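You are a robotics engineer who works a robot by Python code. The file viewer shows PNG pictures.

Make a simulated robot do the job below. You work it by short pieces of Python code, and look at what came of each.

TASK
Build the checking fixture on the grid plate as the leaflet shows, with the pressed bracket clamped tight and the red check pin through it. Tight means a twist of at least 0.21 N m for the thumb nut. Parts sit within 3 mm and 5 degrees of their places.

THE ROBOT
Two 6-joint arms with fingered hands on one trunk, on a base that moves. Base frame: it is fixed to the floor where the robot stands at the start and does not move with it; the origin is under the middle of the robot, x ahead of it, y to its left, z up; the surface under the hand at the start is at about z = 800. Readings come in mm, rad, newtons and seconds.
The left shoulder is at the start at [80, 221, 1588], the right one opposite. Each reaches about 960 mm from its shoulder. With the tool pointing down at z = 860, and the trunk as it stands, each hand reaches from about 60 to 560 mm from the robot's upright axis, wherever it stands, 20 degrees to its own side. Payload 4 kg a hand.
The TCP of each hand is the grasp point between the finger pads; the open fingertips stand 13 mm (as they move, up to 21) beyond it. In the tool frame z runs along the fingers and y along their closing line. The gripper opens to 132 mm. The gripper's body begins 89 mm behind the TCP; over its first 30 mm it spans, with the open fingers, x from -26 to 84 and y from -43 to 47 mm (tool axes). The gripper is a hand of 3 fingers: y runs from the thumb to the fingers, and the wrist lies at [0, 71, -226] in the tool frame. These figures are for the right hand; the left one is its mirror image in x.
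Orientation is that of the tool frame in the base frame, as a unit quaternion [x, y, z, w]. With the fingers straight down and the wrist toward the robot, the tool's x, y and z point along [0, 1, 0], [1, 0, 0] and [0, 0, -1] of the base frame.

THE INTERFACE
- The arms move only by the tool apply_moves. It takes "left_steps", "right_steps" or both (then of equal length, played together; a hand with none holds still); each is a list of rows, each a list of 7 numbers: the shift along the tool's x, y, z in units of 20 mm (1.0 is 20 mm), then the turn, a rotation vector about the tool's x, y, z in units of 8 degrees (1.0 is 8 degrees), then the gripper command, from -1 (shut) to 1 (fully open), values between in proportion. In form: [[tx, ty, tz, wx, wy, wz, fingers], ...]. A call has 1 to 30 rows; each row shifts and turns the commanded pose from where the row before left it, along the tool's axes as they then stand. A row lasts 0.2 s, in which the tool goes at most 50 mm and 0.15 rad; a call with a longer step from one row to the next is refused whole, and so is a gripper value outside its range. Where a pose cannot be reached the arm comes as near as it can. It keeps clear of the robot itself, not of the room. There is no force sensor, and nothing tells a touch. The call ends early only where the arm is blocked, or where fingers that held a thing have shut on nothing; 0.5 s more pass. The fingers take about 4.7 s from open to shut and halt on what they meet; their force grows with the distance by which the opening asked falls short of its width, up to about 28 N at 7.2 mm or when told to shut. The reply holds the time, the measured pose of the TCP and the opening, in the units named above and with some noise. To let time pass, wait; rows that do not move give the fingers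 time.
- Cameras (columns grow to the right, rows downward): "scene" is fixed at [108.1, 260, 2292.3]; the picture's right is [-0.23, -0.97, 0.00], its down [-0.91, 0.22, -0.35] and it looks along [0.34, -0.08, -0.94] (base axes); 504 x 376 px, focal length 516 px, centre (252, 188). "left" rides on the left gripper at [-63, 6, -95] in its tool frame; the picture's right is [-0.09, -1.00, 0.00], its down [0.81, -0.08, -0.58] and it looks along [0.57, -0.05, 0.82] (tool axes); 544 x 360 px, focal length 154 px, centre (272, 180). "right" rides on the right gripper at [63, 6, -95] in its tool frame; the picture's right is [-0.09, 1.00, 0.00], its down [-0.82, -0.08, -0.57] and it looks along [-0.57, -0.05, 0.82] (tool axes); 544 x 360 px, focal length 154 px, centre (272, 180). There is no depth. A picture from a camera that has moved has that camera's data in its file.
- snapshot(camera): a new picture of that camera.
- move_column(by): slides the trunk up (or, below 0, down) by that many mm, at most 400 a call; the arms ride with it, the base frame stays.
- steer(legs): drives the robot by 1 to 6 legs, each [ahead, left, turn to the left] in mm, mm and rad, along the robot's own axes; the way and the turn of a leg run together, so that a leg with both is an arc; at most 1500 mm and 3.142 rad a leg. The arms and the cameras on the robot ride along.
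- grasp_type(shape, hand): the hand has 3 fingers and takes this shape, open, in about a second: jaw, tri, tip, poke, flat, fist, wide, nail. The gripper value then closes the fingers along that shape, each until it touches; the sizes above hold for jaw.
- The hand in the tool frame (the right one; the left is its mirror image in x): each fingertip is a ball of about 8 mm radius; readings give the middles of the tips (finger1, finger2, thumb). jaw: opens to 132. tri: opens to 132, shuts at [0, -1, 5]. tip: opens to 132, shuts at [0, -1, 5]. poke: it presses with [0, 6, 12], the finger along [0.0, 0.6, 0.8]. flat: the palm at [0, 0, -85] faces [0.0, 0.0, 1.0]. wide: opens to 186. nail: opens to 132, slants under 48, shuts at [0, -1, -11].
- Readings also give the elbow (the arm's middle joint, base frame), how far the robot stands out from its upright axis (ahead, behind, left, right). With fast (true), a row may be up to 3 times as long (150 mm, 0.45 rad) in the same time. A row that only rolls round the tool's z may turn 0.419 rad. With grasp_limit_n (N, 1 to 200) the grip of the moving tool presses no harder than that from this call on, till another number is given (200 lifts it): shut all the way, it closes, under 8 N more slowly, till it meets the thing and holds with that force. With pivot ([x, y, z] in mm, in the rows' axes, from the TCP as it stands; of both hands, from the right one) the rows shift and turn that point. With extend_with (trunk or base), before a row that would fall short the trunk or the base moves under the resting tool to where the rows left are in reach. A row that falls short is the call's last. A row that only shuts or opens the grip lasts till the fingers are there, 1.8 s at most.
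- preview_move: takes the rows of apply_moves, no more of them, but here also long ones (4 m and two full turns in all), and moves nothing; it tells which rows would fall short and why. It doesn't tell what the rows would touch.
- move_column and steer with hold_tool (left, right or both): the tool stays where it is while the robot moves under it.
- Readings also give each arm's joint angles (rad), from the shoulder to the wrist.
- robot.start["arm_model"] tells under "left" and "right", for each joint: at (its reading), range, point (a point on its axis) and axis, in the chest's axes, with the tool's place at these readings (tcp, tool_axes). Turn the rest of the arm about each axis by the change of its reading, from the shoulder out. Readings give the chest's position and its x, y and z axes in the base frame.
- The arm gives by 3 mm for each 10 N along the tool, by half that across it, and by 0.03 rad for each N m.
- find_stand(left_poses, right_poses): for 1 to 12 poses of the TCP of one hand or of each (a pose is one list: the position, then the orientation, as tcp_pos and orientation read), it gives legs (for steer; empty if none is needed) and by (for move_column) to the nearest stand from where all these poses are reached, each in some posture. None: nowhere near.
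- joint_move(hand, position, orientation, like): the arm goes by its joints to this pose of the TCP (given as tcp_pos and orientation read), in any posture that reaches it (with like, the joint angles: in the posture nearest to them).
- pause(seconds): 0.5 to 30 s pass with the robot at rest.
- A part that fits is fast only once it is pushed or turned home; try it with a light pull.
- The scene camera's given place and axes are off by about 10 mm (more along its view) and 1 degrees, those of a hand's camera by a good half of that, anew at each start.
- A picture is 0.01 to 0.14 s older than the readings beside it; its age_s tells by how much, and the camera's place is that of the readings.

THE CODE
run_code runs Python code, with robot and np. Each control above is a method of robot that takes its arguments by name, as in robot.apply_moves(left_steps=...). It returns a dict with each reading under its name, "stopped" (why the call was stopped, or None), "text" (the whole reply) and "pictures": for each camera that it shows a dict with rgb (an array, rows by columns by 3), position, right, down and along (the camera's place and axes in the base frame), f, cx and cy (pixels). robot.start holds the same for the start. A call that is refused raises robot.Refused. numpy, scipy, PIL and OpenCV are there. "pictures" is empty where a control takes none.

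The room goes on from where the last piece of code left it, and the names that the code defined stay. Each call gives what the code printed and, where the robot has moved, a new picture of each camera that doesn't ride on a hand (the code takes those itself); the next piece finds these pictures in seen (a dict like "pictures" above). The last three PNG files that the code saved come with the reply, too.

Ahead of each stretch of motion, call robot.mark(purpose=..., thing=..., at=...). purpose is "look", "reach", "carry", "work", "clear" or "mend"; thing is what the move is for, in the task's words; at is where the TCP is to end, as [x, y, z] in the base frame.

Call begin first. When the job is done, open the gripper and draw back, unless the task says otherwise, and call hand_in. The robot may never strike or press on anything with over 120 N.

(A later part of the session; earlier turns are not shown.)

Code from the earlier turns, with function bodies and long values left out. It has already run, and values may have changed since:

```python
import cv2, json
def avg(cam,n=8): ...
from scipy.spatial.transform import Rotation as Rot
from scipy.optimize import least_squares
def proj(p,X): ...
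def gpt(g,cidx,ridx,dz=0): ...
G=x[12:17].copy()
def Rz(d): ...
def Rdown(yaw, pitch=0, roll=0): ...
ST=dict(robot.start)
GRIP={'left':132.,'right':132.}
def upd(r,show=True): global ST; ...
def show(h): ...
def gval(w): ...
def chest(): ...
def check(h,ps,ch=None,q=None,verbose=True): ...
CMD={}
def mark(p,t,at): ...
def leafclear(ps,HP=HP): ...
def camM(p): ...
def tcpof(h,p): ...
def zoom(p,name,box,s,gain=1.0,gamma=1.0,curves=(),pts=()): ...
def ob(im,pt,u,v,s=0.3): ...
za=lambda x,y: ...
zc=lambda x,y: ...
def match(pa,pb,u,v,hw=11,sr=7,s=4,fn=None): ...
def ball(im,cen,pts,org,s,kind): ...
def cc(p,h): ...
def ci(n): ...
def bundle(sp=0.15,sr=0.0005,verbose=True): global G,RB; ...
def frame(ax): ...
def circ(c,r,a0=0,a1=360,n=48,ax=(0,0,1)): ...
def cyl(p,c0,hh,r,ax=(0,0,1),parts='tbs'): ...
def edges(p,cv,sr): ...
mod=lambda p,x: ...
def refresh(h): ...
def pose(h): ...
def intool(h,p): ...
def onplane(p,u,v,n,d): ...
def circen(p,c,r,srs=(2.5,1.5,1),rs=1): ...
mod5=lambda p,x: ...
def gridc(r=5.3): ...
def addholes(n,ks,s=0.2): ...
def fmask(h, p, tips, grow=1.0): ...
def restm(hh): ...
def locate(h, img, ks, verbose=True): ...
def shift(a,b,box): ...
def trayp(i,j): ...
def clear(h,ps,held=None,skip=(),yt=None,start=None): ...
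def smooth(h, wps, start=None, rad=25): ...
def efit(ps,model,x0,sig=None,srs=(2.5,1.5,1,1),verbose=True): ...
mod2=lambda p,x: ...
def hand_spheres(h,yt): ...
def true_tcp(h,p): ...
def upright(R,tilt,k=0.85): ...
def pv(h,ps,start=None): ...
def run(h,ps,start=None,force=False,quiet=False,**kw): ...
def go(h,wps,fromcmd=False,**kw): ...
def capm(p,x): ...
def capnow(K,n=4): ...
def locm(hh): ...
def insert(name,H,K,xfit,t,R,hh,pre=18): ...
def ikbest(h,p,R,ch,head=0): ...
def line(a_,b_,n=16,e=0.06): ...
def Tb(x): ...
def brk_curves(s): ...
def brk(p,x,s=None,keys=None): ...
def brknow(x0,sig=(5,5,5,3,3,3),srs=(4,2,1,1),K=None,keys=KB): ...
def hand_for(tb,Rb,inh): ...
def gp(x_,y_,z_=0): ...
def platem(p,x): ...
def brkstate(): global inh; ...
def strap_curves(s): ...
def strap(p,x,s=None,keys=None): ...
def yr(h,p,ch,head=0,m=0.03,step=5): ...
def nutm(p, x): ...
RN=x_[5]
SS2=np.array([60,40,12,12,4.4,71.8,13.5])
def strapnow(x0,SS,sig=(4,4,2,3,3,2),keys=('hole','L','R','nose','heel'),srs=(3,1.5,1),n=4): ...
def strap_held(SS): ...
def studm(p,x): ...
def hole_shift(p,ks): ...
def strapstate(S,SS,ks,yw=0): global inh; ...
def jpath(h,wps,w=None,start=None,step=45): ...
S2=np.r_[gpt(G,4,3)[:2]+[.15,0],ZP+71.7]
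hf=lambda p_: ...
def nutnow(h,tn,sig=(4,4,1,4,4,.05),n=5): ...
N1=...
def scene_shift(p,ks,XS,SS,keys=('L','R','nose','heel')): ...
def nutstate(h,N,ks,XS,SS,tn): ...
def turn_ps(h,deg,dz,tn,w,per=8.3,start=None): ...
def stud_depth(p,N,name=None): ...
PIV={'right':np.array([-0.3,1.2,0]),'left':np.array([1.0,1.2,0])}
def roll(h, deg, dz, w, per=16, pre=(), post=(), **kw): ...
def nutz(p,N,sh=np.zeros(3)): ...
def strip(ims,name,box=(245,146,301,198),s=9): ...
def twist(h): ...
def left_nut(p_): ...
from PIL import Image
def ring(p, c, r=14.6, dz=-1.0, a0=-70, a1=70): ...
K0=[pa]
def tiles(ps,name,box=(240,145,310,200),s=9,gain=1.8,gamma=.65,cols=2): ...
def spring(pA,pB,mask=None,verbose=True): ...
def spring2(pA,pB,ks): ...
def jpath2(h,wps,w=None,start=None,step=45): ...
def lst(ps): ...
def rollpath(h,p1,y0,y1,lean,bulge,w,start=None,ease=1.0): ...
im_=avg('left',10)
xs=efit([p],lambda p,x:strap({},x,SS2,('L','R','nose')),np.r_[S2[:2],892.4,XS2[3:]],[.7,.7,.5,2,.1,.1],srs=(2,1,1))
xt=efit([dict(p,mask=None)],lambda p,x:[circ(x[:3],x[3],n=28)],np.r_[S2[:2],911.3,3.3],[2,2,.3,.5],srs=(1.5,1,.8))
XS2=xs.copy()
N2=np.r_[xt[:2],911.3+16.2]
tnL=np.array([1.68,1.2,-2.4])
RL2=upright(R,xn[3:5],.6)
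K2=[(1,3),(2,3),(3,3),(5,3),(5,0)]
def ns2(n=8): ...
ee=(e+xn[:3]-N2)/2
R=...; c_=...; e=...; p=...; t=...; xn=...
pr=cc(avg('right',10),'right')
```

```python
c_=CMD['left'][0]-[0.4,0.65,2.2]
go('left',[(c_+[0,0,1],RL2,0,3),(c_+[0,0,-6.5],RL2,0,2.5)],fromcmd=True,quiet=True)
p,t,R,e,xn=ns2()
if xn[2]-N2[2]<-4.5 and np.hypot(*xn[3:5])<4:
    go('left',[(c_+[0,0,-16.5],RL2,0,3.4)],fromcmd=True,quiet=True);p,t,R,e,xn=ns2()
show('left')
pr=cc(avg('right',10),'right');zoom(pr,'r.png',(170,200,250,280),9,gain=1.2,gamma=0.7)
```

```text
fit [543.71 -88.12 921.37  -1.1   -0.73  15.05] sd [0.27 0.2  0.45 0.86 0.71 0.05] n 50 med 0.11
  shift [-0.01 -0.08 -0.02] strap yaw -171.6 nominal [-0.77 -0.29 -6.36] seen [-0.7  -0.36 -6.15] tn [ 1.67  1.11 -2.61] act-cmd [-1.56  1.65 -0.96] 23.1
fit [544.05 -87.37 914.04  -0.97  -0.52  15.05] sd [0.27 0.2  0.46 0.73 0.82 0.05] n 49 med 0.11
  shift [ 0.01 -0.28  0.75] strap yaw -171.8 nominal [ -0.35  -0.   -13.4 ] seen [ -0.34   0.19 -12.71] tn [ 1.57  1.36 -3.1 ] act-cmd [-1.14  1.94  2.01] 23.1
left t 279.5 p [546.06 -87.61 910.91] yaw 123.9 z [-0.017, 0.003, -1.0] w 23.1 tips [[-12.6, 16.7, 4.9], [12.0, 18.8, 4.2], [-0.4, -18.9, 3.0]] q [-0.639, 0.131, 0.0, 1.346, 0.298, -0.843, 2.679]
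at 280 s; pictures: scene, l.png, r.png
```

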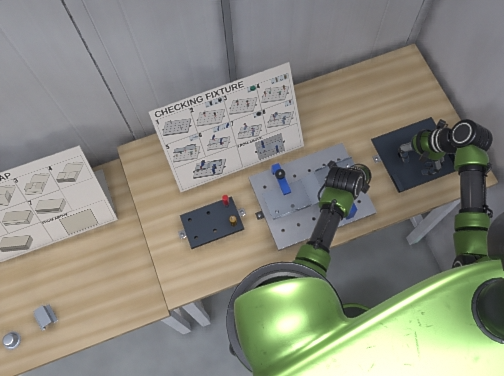

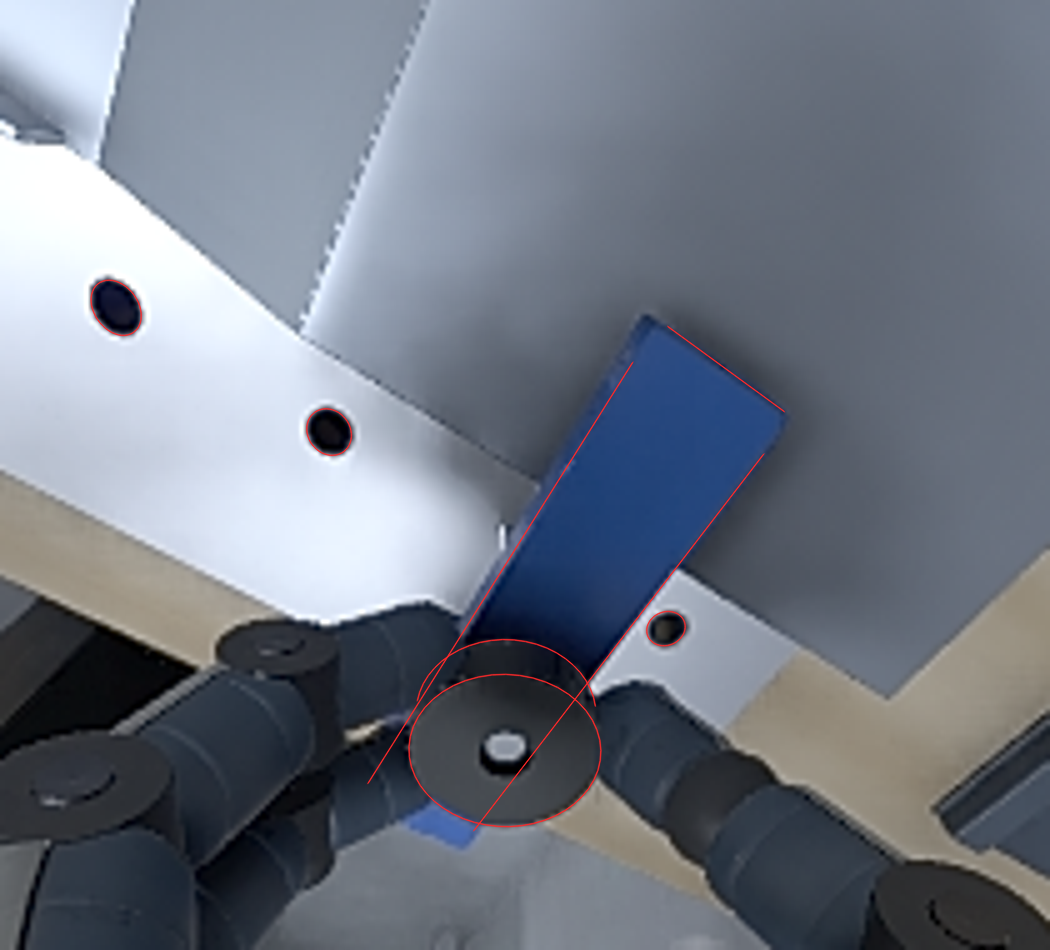

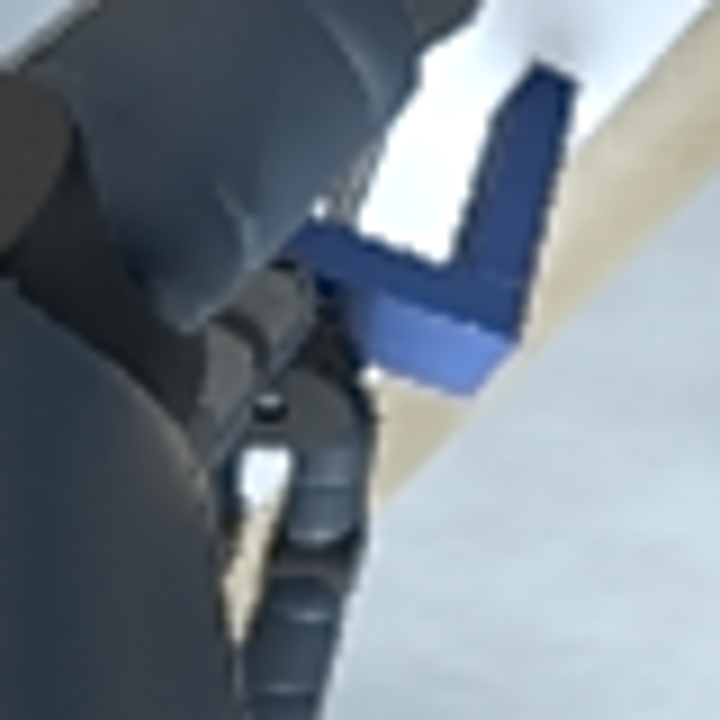

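```python
PIV['left']=np.array([1.2,1.2,0.])
t0,R0=CMD['left'];y0=np.degrees(np.arctan2(R0[1,1],R0[0,1]));Rv=Rdown(y0);print(y0)
lev=[0,0,0,*(np.degrees(Rot.from_matrix(R0.T@Rv).as_rotvec())/8).tolist(),-1]
DEG=322;n=27
rows=[lev]+[[0,0,0,0,0,DEG/n/8,-1]]*n
check('left',turn_ps('left',-DEG,0,PIV['left'],0,start=(t0,Rv)))
clear('left',turn_ps('left',-DEG,0,PIV['left'],0,start=(t,Rv)),yt=19,skip=['stud2'])
tx=robot.preview_move(left_steps=rows,pivot=PIV['left'].tolist())['text'];print(tx[:200])
if 'every row is in reach' in tx:
    mark('work','thumb nut',t+[0,0,-4])
    r=upd(robot.apply_moves(left_steps=rows,pivot=PIV['left'].tolist()));print(r.get('stopped'),r['text'][:80])
    R1=Rv@Rz(DEG);CMD['left']=(t0+R0@PIV['left']-R1@PIV['left'],R1)
    twist('left');show('left')
    im_=avg('left',8);p=cc(im_,'left')
    zoom(p,'l.png',(120,20,420,260),4,gain=1.1,gamma=0.8,curves=strap({},XS2,SS2,('L','R','nose','heel'))+[circ(gpt(G,*k),5.25) for k in K2])
    pr=cc(avg('right',10),'right');zoom(pr,'r.png',(170,200,250,280),9,gain=1.2,gamma=0.7)
```

```text
123.86017804951734
check left 39 rows margin 0.13 err 0.0001 maxdq 0.22 [-0.74  0.14  1.32 -0.36 -0.84 -2.56]
clear {'restT': 23.0, 's2_0': 5.2, 's2_1': 4.9, 's2_2': 5.4, 's2_3': 5.2, 's2_4': 5.2, 's2_5': 9.1}
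every row is in reach
left fingertips at the last pose, as now bent (base frame): [[533.0, -72.0, 903.0], [524.0, -94.0, 903.0], [564.0, -94.0, 905.0]]
None time: 285.7
left_tcp_pos: [544.7, -86.2, 908.5]
left_orientation: [-0.59, 0.808,
t 285.7 tips [[-12.6, 16.7, 4.9], [12.0, 18.8, 4.2], [0.6, -20.5, 3.3]] skew -0.9 yaw lag 0.29 d [-1.94  2.83  0.18]
left t 285.7 p [545.12 -85.91 909.88] yaw 162.1 z [-0.003, 0.001, -1.0] w 24.0 tips [[-12.6, 16.7, 4.9], [12.0, 18.8, 4.2], [0.6, -20.5, 3.3]] q [-0.75, 0.126, 0.0, 1.347, -0.37, -0.857, -2.55]
at 286 s; pictures: scene, l.png, r.png
```

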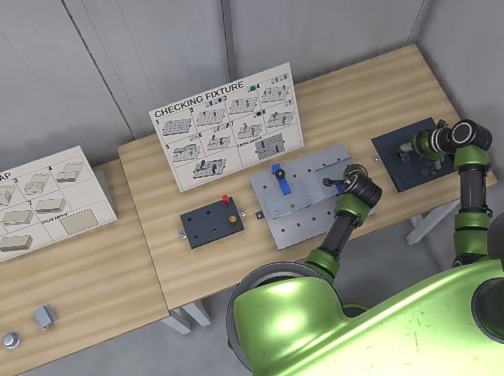

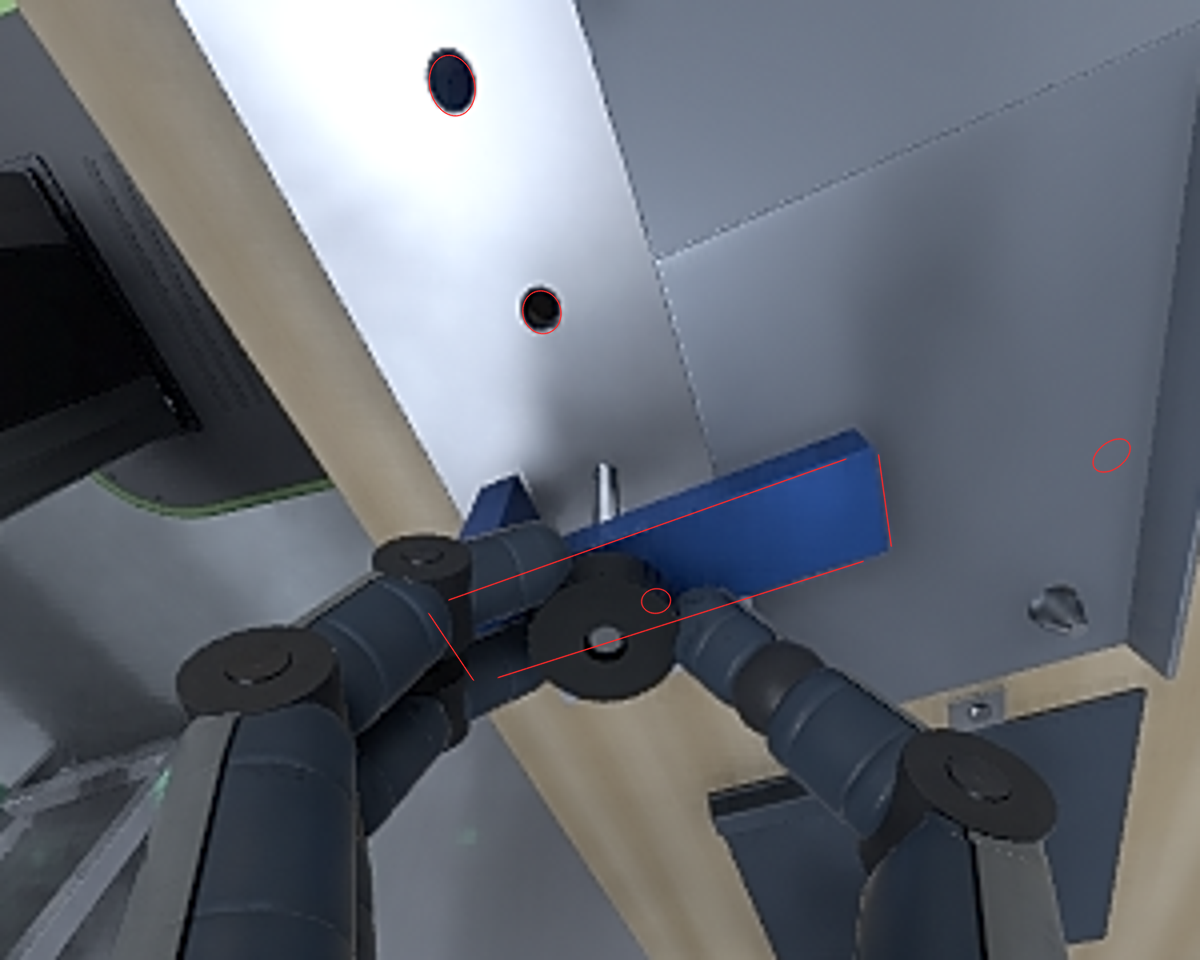

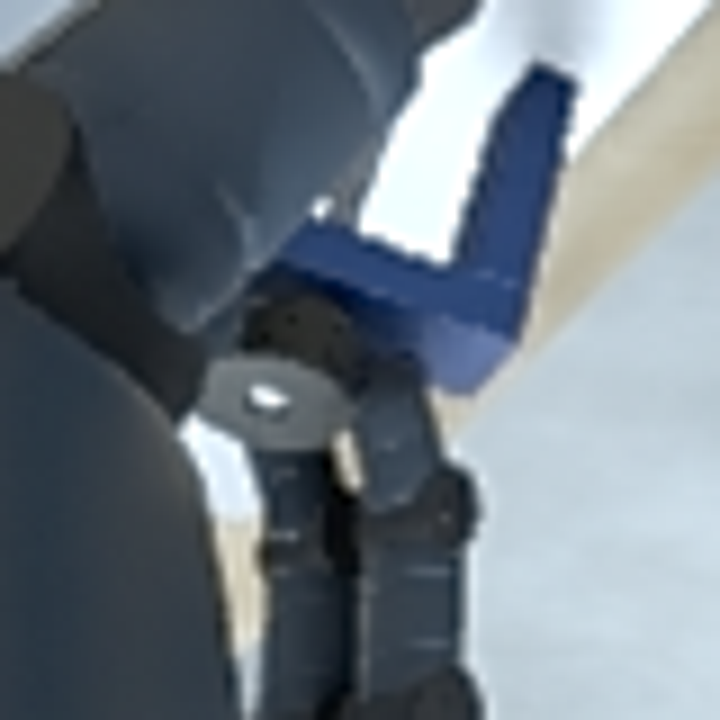

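```python
roll('left',322,0,38,per=16,pre=[(0,38),(2.5,38)]);twist('left')
def ns3(K=K2,n=8,save=True):
    im_=avg('left',n);p=cc(im_,'left');p['mask']=fmask('left',im_,ST['left_fingertips']);t,R=tcpof('left',im_)
    s=scene_shift(p,K,XS2,SS2,('L','R','nose'));sh=s[:3];t=t-sh;p['position']=p['position']-sh
    global ZN
    xn=efit([p],nutm,np.r_[N2[:2],ZN,0,0,RN],(.4,.4,2,1,1,.05),srs=(3,1.5,1),verbose=False);ZN=xn[2]
    print('  shift',-sh,'strap yaw %.1f'%(XS2[3]+s[3]),'nut',xn[:3],'nut in tool',R.T@(xn[:3]-t),'tcp',t,'act-cmd',t-CMD['left'][0],ST['left_width'])
    if save: zoom(p,'l.png',(190,60,360,220),6,gain=1.3,gamma=0.7,curves=strap({},XS2+[0,0,0,s[3],0,0],SS2,('L','R','nose'))+[circ(gpt(G,*k),5.25) for k in K]+nutm(p,xn))
    return p,t,R,xn
ZN=912.8;p,t,R,xn=ns3()
```

```text
t 291.7 tips [[-12.0, 26.8, 5.6], [11.6, 27.2, 5.0], [0.2, -28.5, 3.7]] skew -0.4 yaw lag -0.06 d [-0.87 -0.22 -1.38]
  shift [-0.78  0.8  -0.04] strap yaw -170.9 nut [544.37 -87.37 912.96] nut in tool [-0.06  2.23 -2.19] tcp [545.55 -89.26 910.77] act-cmd [-1.66  0.58 -1.42] 38.6
at 292 s; pictures: scene, l.png
```

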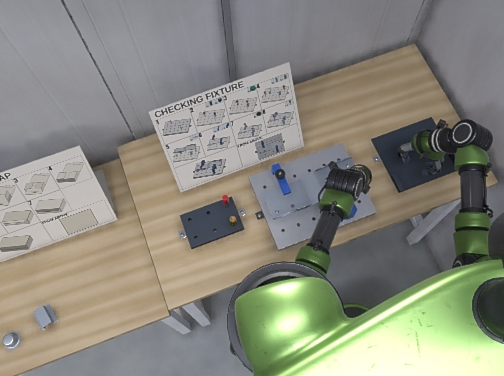

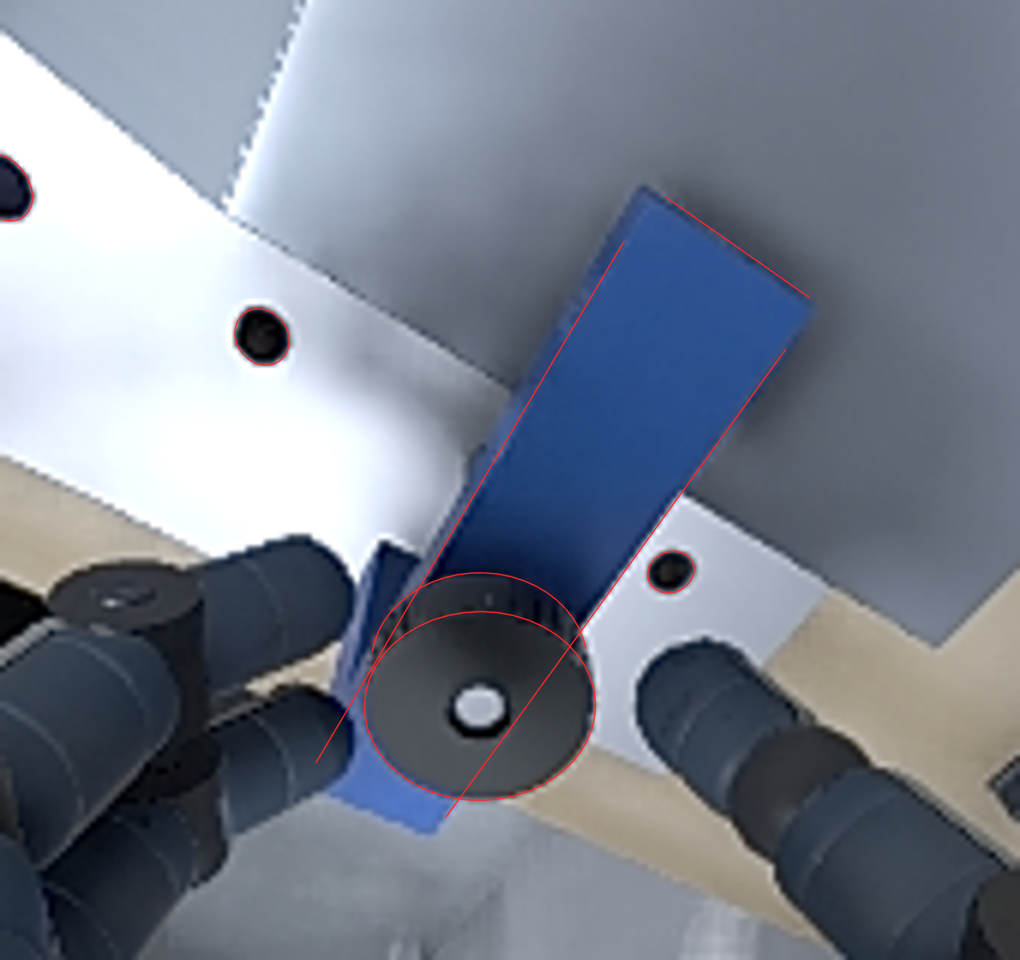

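```python
def stroke(h,deg,dz,shift=(0,0,0),per=12,**kw):
    n=int(np.ceil(deg/per));rows=[[*(np.array(shift)/20).tolist(),0,0,0,-1]] if np.any(shift) else []
    rows+=[[0,0,0,0,0,0,-1]]+[[0,0,-dz/n/20,0,0,deg/n/8,-1]]*n
    r=upd(robot.apply_moves(**{h+'_steps':rows},pivot=PIV[h].tolist(),**kw))
    if r.get('stopped') or 'out of reach' in r['text']: print(r['text']);raise RuntimeError('ended early')
    t0,R0=CMD[h];R1=R0@Rz(deg);CMD[h]=(t0+R0@(PIV[h]+shift)-R1@PIV[h]-R0[:,2]*dz,R1);GRIP[h]=0;twist(h)
PIV['left']=np.array([0.4,1.2,0.])
stroke('left',322,-1.1,(-0.5,1.0,0))
roll('left',322,0,38,per=16,pre=[(0,38)])
ZN-=1.1;p,t,R,xn=ns3()
if xn[2]<912.4 and t[2]>908.6 and np.linalg.norm((R.T@(xn[:3]-t)-PIV['left'])[:2])<2:
    stroke('left',322,-0.8)
    roll('left',322,0,38,per=16,pre=[(0,38),(1.2,38)])
    ZN-=1.1;p,t,R,xn=ns3()
```

```text
t 298.1 tips [[-12.7, 17.0, 5.3], [12.2, 18.1, 6.5], [-0.4, -20.5, 3.8]] skew 0.2 yaw lag -0.24 d [-1.95  1.96 -1.85]
  shift [-0.84  0.01 -0.07] strap yaw -171.0 nut [544.03 -87.41 911.48] nut in tool [ 0.34  1.39 -0.89] tcp [545.08 -88.38 910.59] act-cmd [-1.99  0.34 -0.5 ] 37.8
t 311.1 tips [[-11.8, 17.0, 4.8], [11.9, 19.4, 4.1], [0.2, -19.5, 4.8]] skew -0.2 yaw lag -0.16 d [-1.37  0.51  1.33]
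  shift [ 0.92 -0.65 -0.8 ] strap yaw -171.8 nut [544.74 -87.62 911.75] nut in tool [0.5  1.63 1.22] tcp [546.05 -88.7  912.97] act-cmd [-1.02  0.02  1.48] 38.0
at 317 s; pictures: scene, l.png
```

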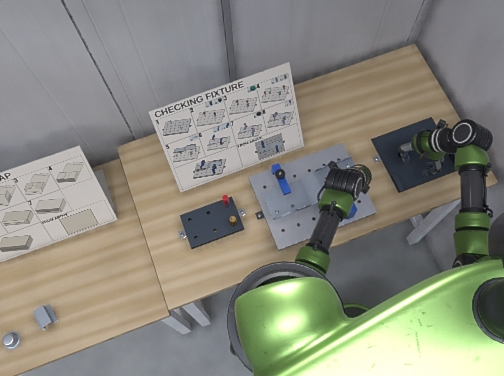

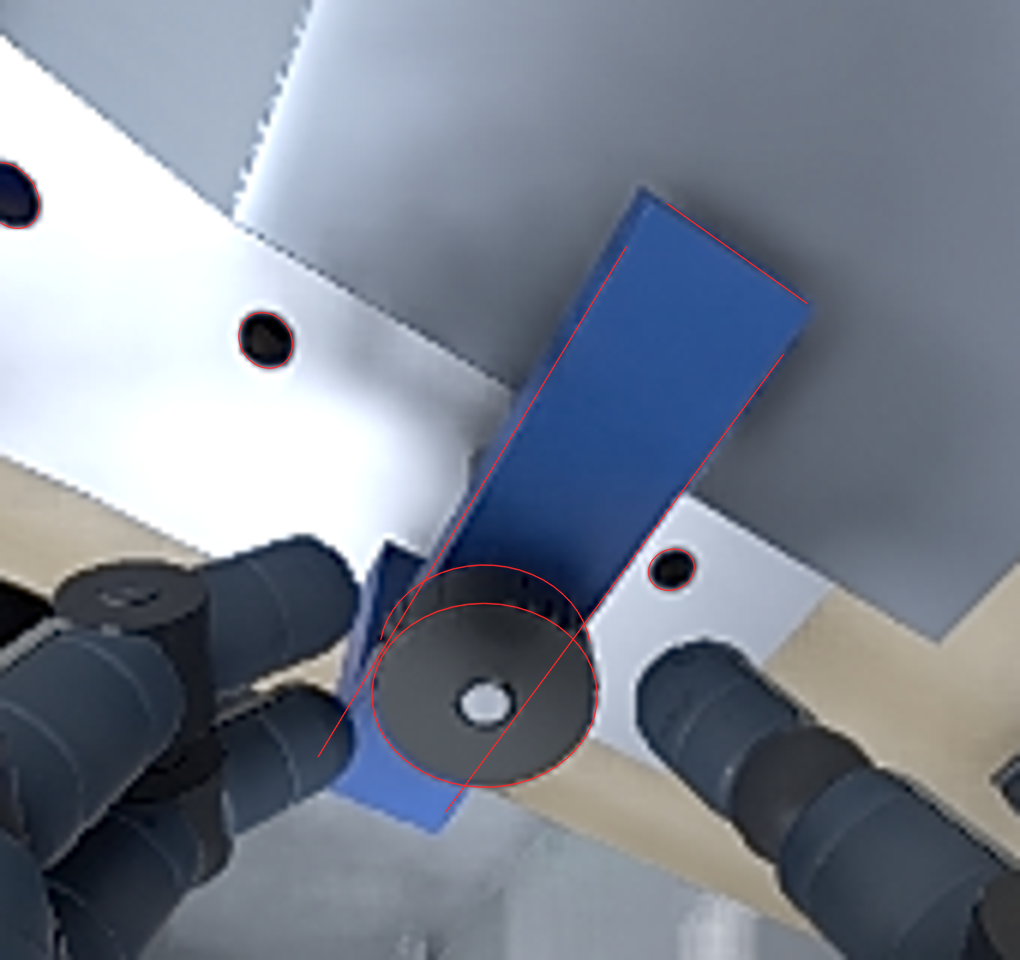

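```python
KK=[p]
stroke('left',322,-1.1,(0,0.2,1.0))
roll('left',322,0,38,per=16,pre=[(0,38)])
ZN=909.8;p,t,R,xn=ns3();KK.append(p)
def proud(p,c):
    # how far the stud's tip stands over the nut's top
    x=efit([p],lambda p,x:[circ(x[:3],RN,n=70),circ(x[:3]+[0,0,x[3]],x[4],n=28)],np.r_[c,911.3-c[2] if c[2]>900 else 3,3.25],[1,1,1,2,.1],srs=(1.5,1,.8),verbose=False);return x[3].round(2)
print(proud(p,xn[:3]))
pa=dict(K0[3]);x1=efit([pa],nutm,np.r_[N1[:2],884.6,0,0,RN],(2,2,1,1,1,.05),srs=(3,1.5,1),verbose=False);print('nut1',x1,proud(pa,x1[:3]))
tiles(KK+[pa],'k.png',box=(240,145,305,200),s=6,cols=3,gain=1.3)
```

```text
t 323.5 tips [[-12.4, 15.9, 4.4], [11.5, 17.5, 5.8], [0.1, -19.9, 3.7]] skew -0.6 yaw lag -0.46 d [-2.86  2.64  1.02]
  shift [ 0.28 -0.68  1.2 ] strap yaw -171.2 nut [544.71 -87.35 909.95] nut in tool [0.95 1.03 1.23] tcp [546.08 -87.69 911.17] act-cmd [-0.88  0.87  1.78] 39.1
1.74
nut1 [671.81  81.81 884.5    0.07   0.12  15.05] 2.3
at 329 s; pictures: scene, l.png, k.png
```

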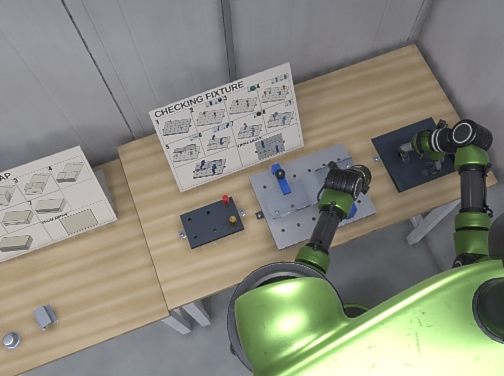

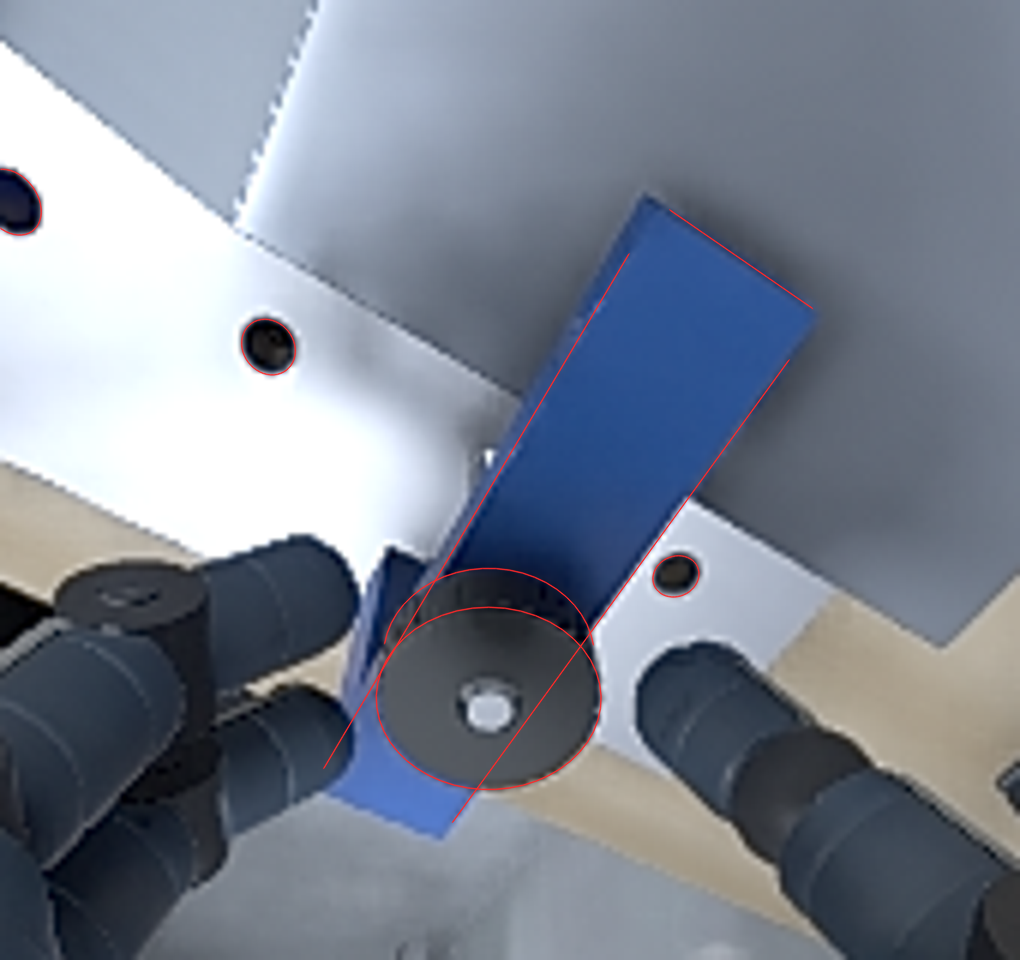

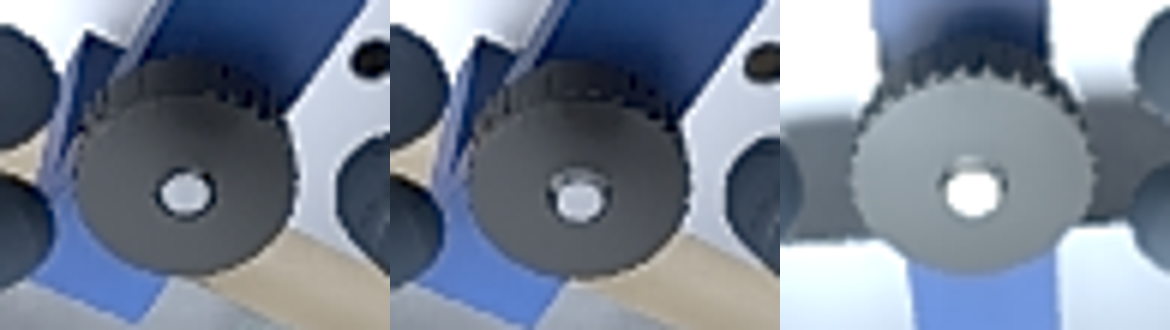

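```python
stroke('left',192,-0.7,(0.3,0,0.6),grasp_limit_n=200)
K1=[cc(avg('left',16),'left')]
roll('left',-37.5,0,0,per=9.5);twist('left');show('left')
K1.append(cc(avg('left',16),'left'))
tiles(K1,'k.png',cols=1,gain=2.2)
```

```text
t 334.9 tips [[-11.6, 16.0, 4.7], [11.7, 18.4, 5.4], [-0.9, -19.7, 2.9]] skew 0.9 yaw lag -0.80 d [-3.07 -1.58 -0.01]
t 336.1 tips [[-11.6, 16.0, 4.7], [11.7, 18.4, 5.4], [-0.9, -19.7, 2.9]] skew 0.9 yaw lag -0.50 d [-4.68  1.25  1.96]
left t 336.1 p [540.96 -85.44 910.05] yaw -106.1 z [-0.004, -0.002, -1.0] w 22.2 tips [[-11.6, 16.0, 4.7], [11.7, 18.4, 5.4], [-0.9, -19.7, 2.9]] q [-0.813, 0.426, 0.0, 0.923, -0.59, -1.719, -1.018]
at 336 s; pictures: scene, k.png
```

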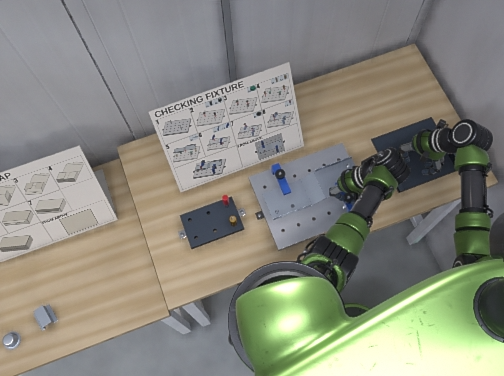

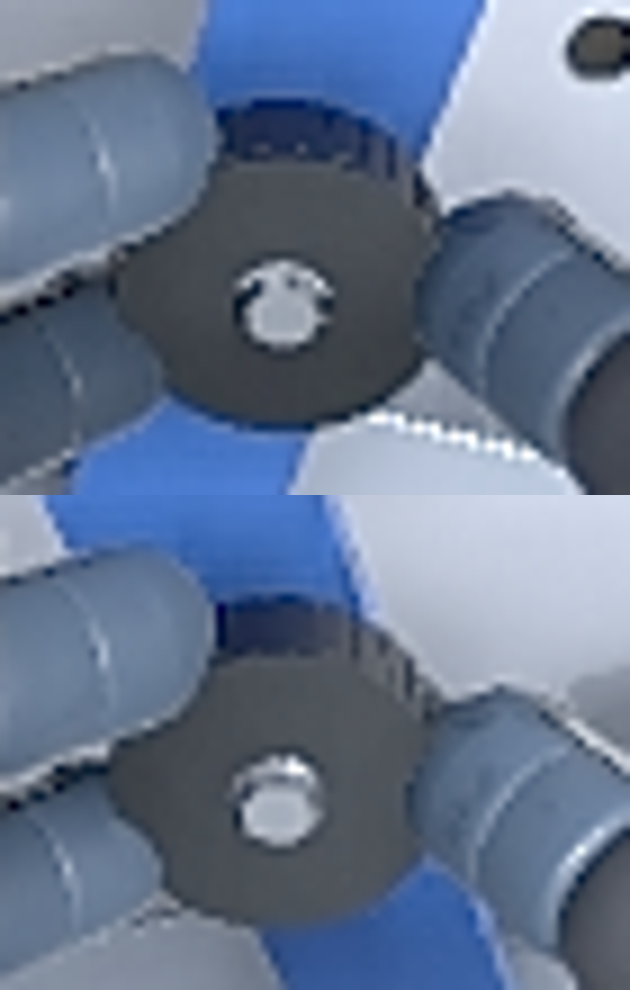

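```python
roll('left',-37.5,0,0,per=9.5);twist('left');show('left')
K1.append(cc(avg('left',16),'left'))
tiles(K1[-2:],'k.png',cols=1,gain=2.2)
zoom(K1[-1],'l.png',(120,20,420,260),3,gain=1.1,gamma=0.8,curves=strap({},XS2,SS2,('L','R','nose','heel'))+[circ(gpt(G,*k),5.25) for k in K2])
```

```text
t 337.4 tips [[-11.9, 13.9, 4.5], [12.3, 18.9, 4.3], [-0.9, -19.7, 2.9]] skew 1.1 yaw lag -0.28 d [-5.08  3.98  1.22]
left t 337.4 p [541.34 -82.94 909.32] yaw -143.4 z [-0.002, 0.004, -1.0] w 22.9 tips [[-11.9, 13.9, 4.5], [12.3, 18.9, 4.3], [-0.9, -19.7, 2.9]] q [-0.834, 0.278, 0.0, 1.141, -0.709, -1.395, -1.552]
at 337 s; pictures: scene, k.png, l.png
```

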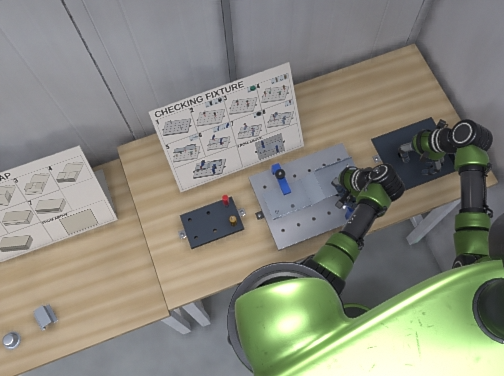

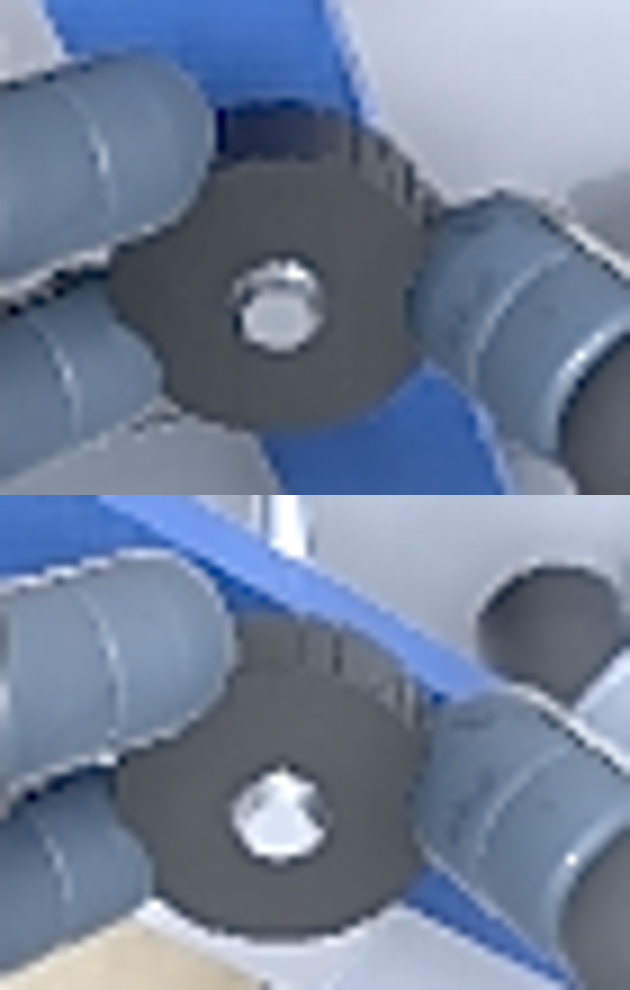

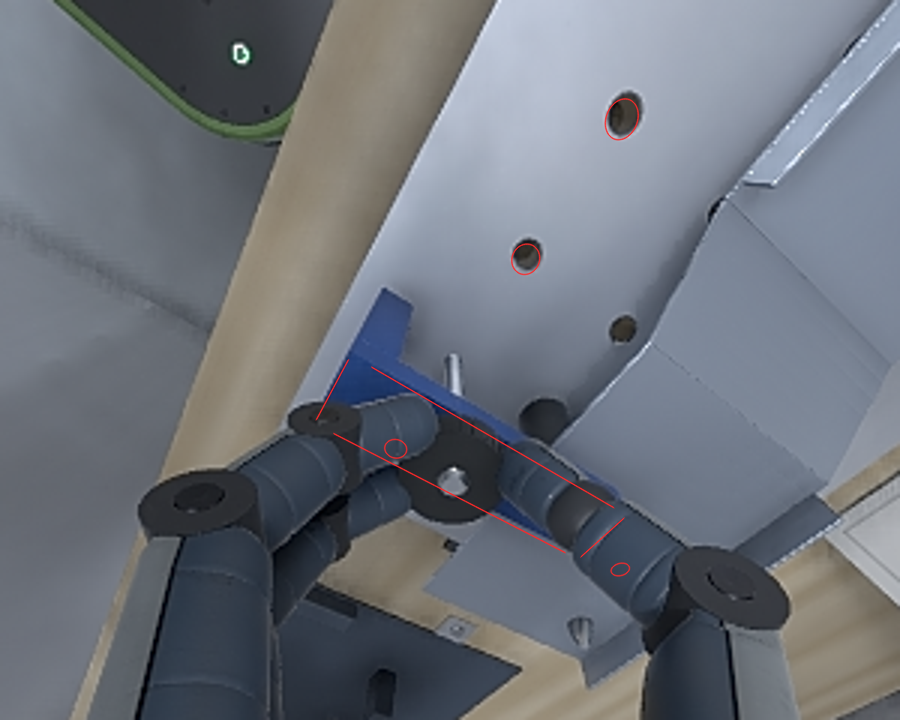

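```python
roll('left',-22.5,0,0,per=7.5);twist('left');K1.append(cc(avg('left',16),'left'))
roll('left',-6,0,0,per=6);twist('left');show('left');K1.append(cc(avg('left',16),'left'))
tiles(K1[-2:],'k.png',cols=1,gain=2.2)
zoom(K1[-1],'l.png',(120,20,420,260),3,gain=1.1,gamma=0.8,curves=strap({},XS2,SS2,('L','R','nose','heel'))+[circ(gpt(G,*k),5.25) for k in K2])
```

```text
t 338.6 tips [[-12.4, 11.3, 2.1], [12.1, 20.3, 4.8], [-0.9, -19.7, 2.9]] skew 0.7 yaw lag -0.16 d [-3.99  5.44  0.13]
t 339.4 tips [[-11.2, 12.2, 4.7], [12.0, 19.3, 4.9], [-0.9, -19.7, 2.9]] skew 1.3 yaw lag 0.10 d [-2.28  5.33  1.04]
left t 339.4 p [544.55 -82.05 909.13] yaw -171.5 z [-0.002, 0.004, -1.0] w 22.5 tips [[-11.2, 12.2, 4.7], [12.0, 19.3, 4.9], [-0.9, -19.7, 2.9]] q [-0.805, 0.178, 0.0, 1.276, -0.634, -1.098, -2.0]
at 339 s; pictures: scene, k.png, l.png
```

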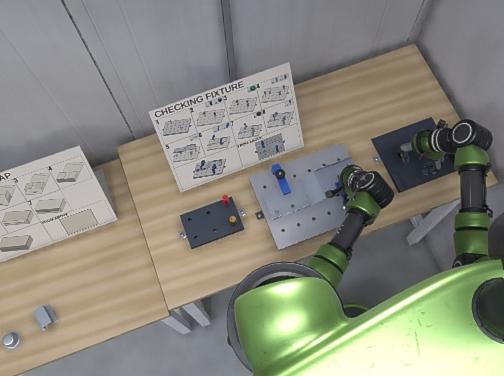

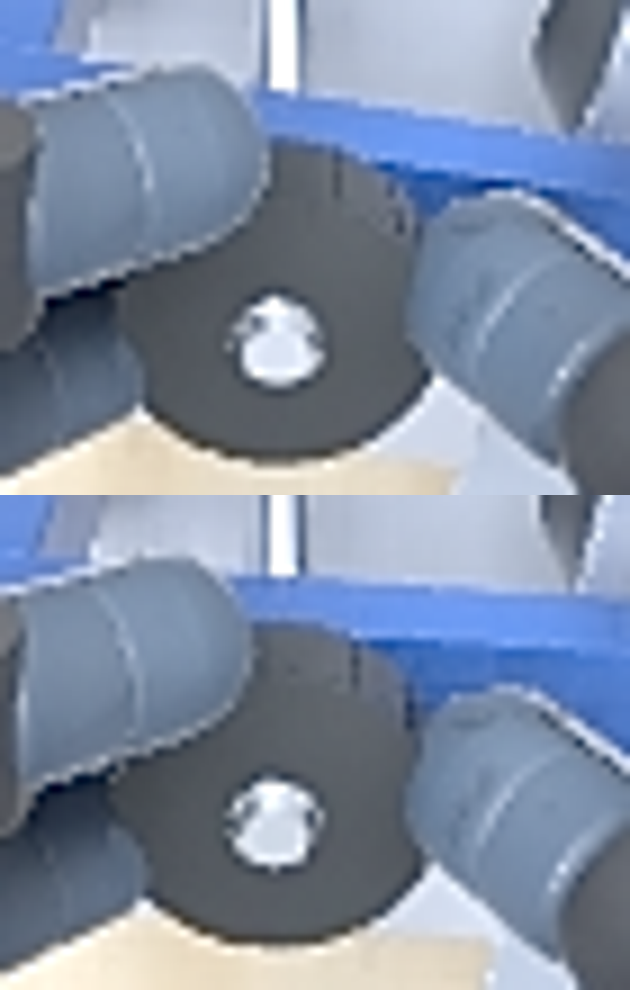

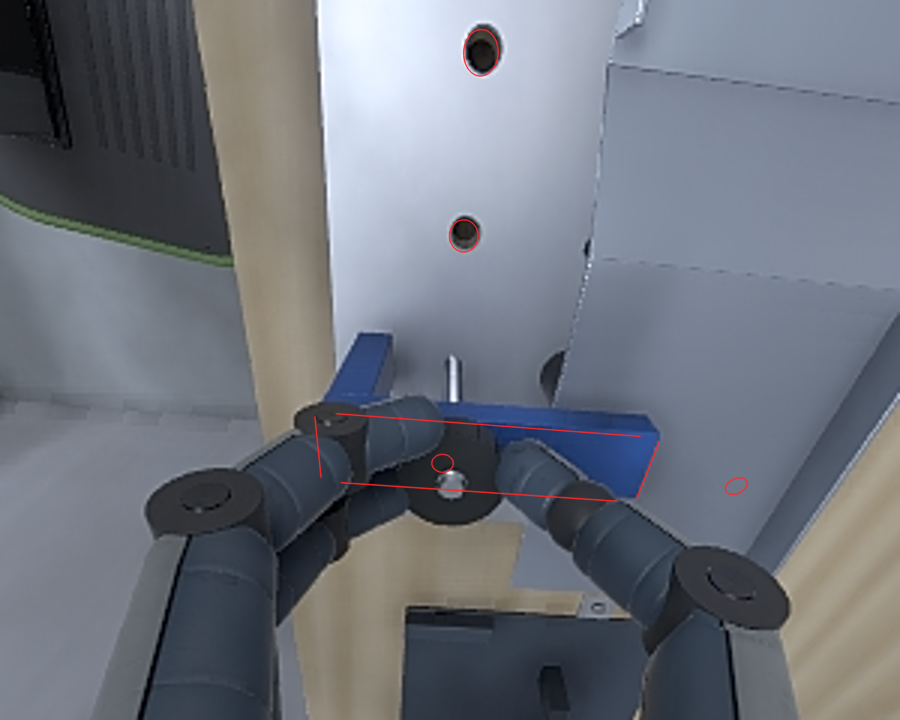

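```python
mark('clear','thumb nut',pose('left')[0]+[0,0,45])
upd(robot.apply_moves(left_steps=[[0,0,-2/20,0,0,0,gval(44)],[0,0,0,0,0,0,gval(44)]]));GRIP['left']=44
CMD['left']=(CMD['left'][0]+[0,0,2],CMD['left'][1])
twist('left');show('left')
im_=avg('left',16);K1.append(cc(im_,'left'))
def spring3(pA,pB,H):
    g=lambda p:cv2.cvtColor(np.asarray(p['rgb'],np.float32),cv2.COLOR_RGB2GRAY)
    def nrm(x):
        x=np.log(x+8);x=x-cv2.GaussianBlur(x,(0,0),6);return (128+x*110).clip(0,255).astype(np.uint8)
    A,B=nrm(g(pA)),nrm(g(pB));M=np.zeros(A.shape,np.uint8);M[275:350,8:85]=255;M[275:350,440:536]=255;M[280:305,225:330]=255
    f=cv2.goodFeaturesToTrack(A,60,0.05,5,mask=M)[:,0]
    Rc=np.array([pA['right'],pA['down'],pA['along']]).T;o=pA['position']
    d=np.c_[(f[:,0]+.5-pA['cx'])/pA['f'],(f[:,1]+.5-pA['cy'])/pA['f'],np.ones(len(f))]@Rc.T
    X=o+d/np.linalg.norm(d,axis=1)[:,None]*1000
    H=np.vstack([H]*4);X=np.vstack([X,H]);f=np.vstack([f,proj(pA,H)-.5]).astype(np.float32)
    f2,st,er=cv2.calcOpticalFlowPyrLK(A,B,f[:,None],None,winSize=(15,15),maxLevel=1);f2=f2[:,0]+.5
    def res(x):
        Y=(X-o-x[:3])@(Rot.from_rotvec(x[3:]).as_matrix()@Rc)
        return (np.c_[Y[:,0]/Y[:,2]*pA['f']+pA['cx'],Y[:,1]/Y[:,2]*pA['f']+pA['cy']]-f2).ravel()
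    sol=least_squares(res,np.zeros(6),loss='cauchy',f_scale=.2,x_scale=[1,1,1,.01,.01,.01])
    print('n',len(f),'cam shift',sol.x[:3],'rot deg',np.degrees(sol.x[3:]),'=> N m %.2f'%(abs(sol.x[5])/.03),'med',np.median(abs(sol.fun)))
    im=cv2.resize(np.asarray(pA['rgb']).astype(np.uint8),(1088,720))
    for p_,q_,r_ in zip(f+.5,f2,sol.fun.reshape(-1,2)): cv2.line(im,tuple((p_*2).astype(int)),tuple((p_*2+(q_-p_)*8).astype(int)),(0,255,0) if np.hypot(*r_)<.4 else (255,0,0),1);cv2.circle(im,tuple((p_*2).astype(int)),2,(255,255,0))
    Image.fromarray(im).save('f.png')
spring3(K1[-2],K1[-1],np.array([gpt(G,2,3),gpt(G,3,3),np.r_[gpt(G,5,1)[:2],884],np.r_[N2[:2],910.5]]))
tiles(K1[-2:],'k.png',cols=1,gain=2.2)
ZN=909;p,t,R,xn=ns3(K=[(2,3),(3,3)]);print(proud(p,xn[:3]))
```

```text
t 340.3 tips [[-12.2, 27.0, 5.4], [12.3, 29.6, 5.3], [0.6, -29.0, 4.0]] skew -0.5 yaw lag -0.52 d [-1.68  2.17  1.95]
left t 340.3 p [545.16 -85.21 912.04] yaw -172.2 z [0.004, -0.001, -1.0] w 41.7 tips [[-12.2, 27.0, 5.4], [12.3, 29.6, 5.3], [0.6, -29.0, 4.0]] q [-0.806, 0.178, 0.0, 1.288, -0.63, -1.094, -2.007]
n 27 cam shift [ 0.67 -0.66  2.77] rot deg [-0.47 -0.44 -0.72] => N m 0.42 med 0.05603608711777497
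  shift [-0.18  0.03 -0.61] strap yaw -171.2 nut [543.59 -87.7  907.43] nut in tool [2.3  1.74 4.  ] tcp [544.98 -85.18 911.43] act-cmd [-1.86  2.21  1.34] 41.7
2.68
at 340 s; pictures: scene, f.png, k.png, l.png
```

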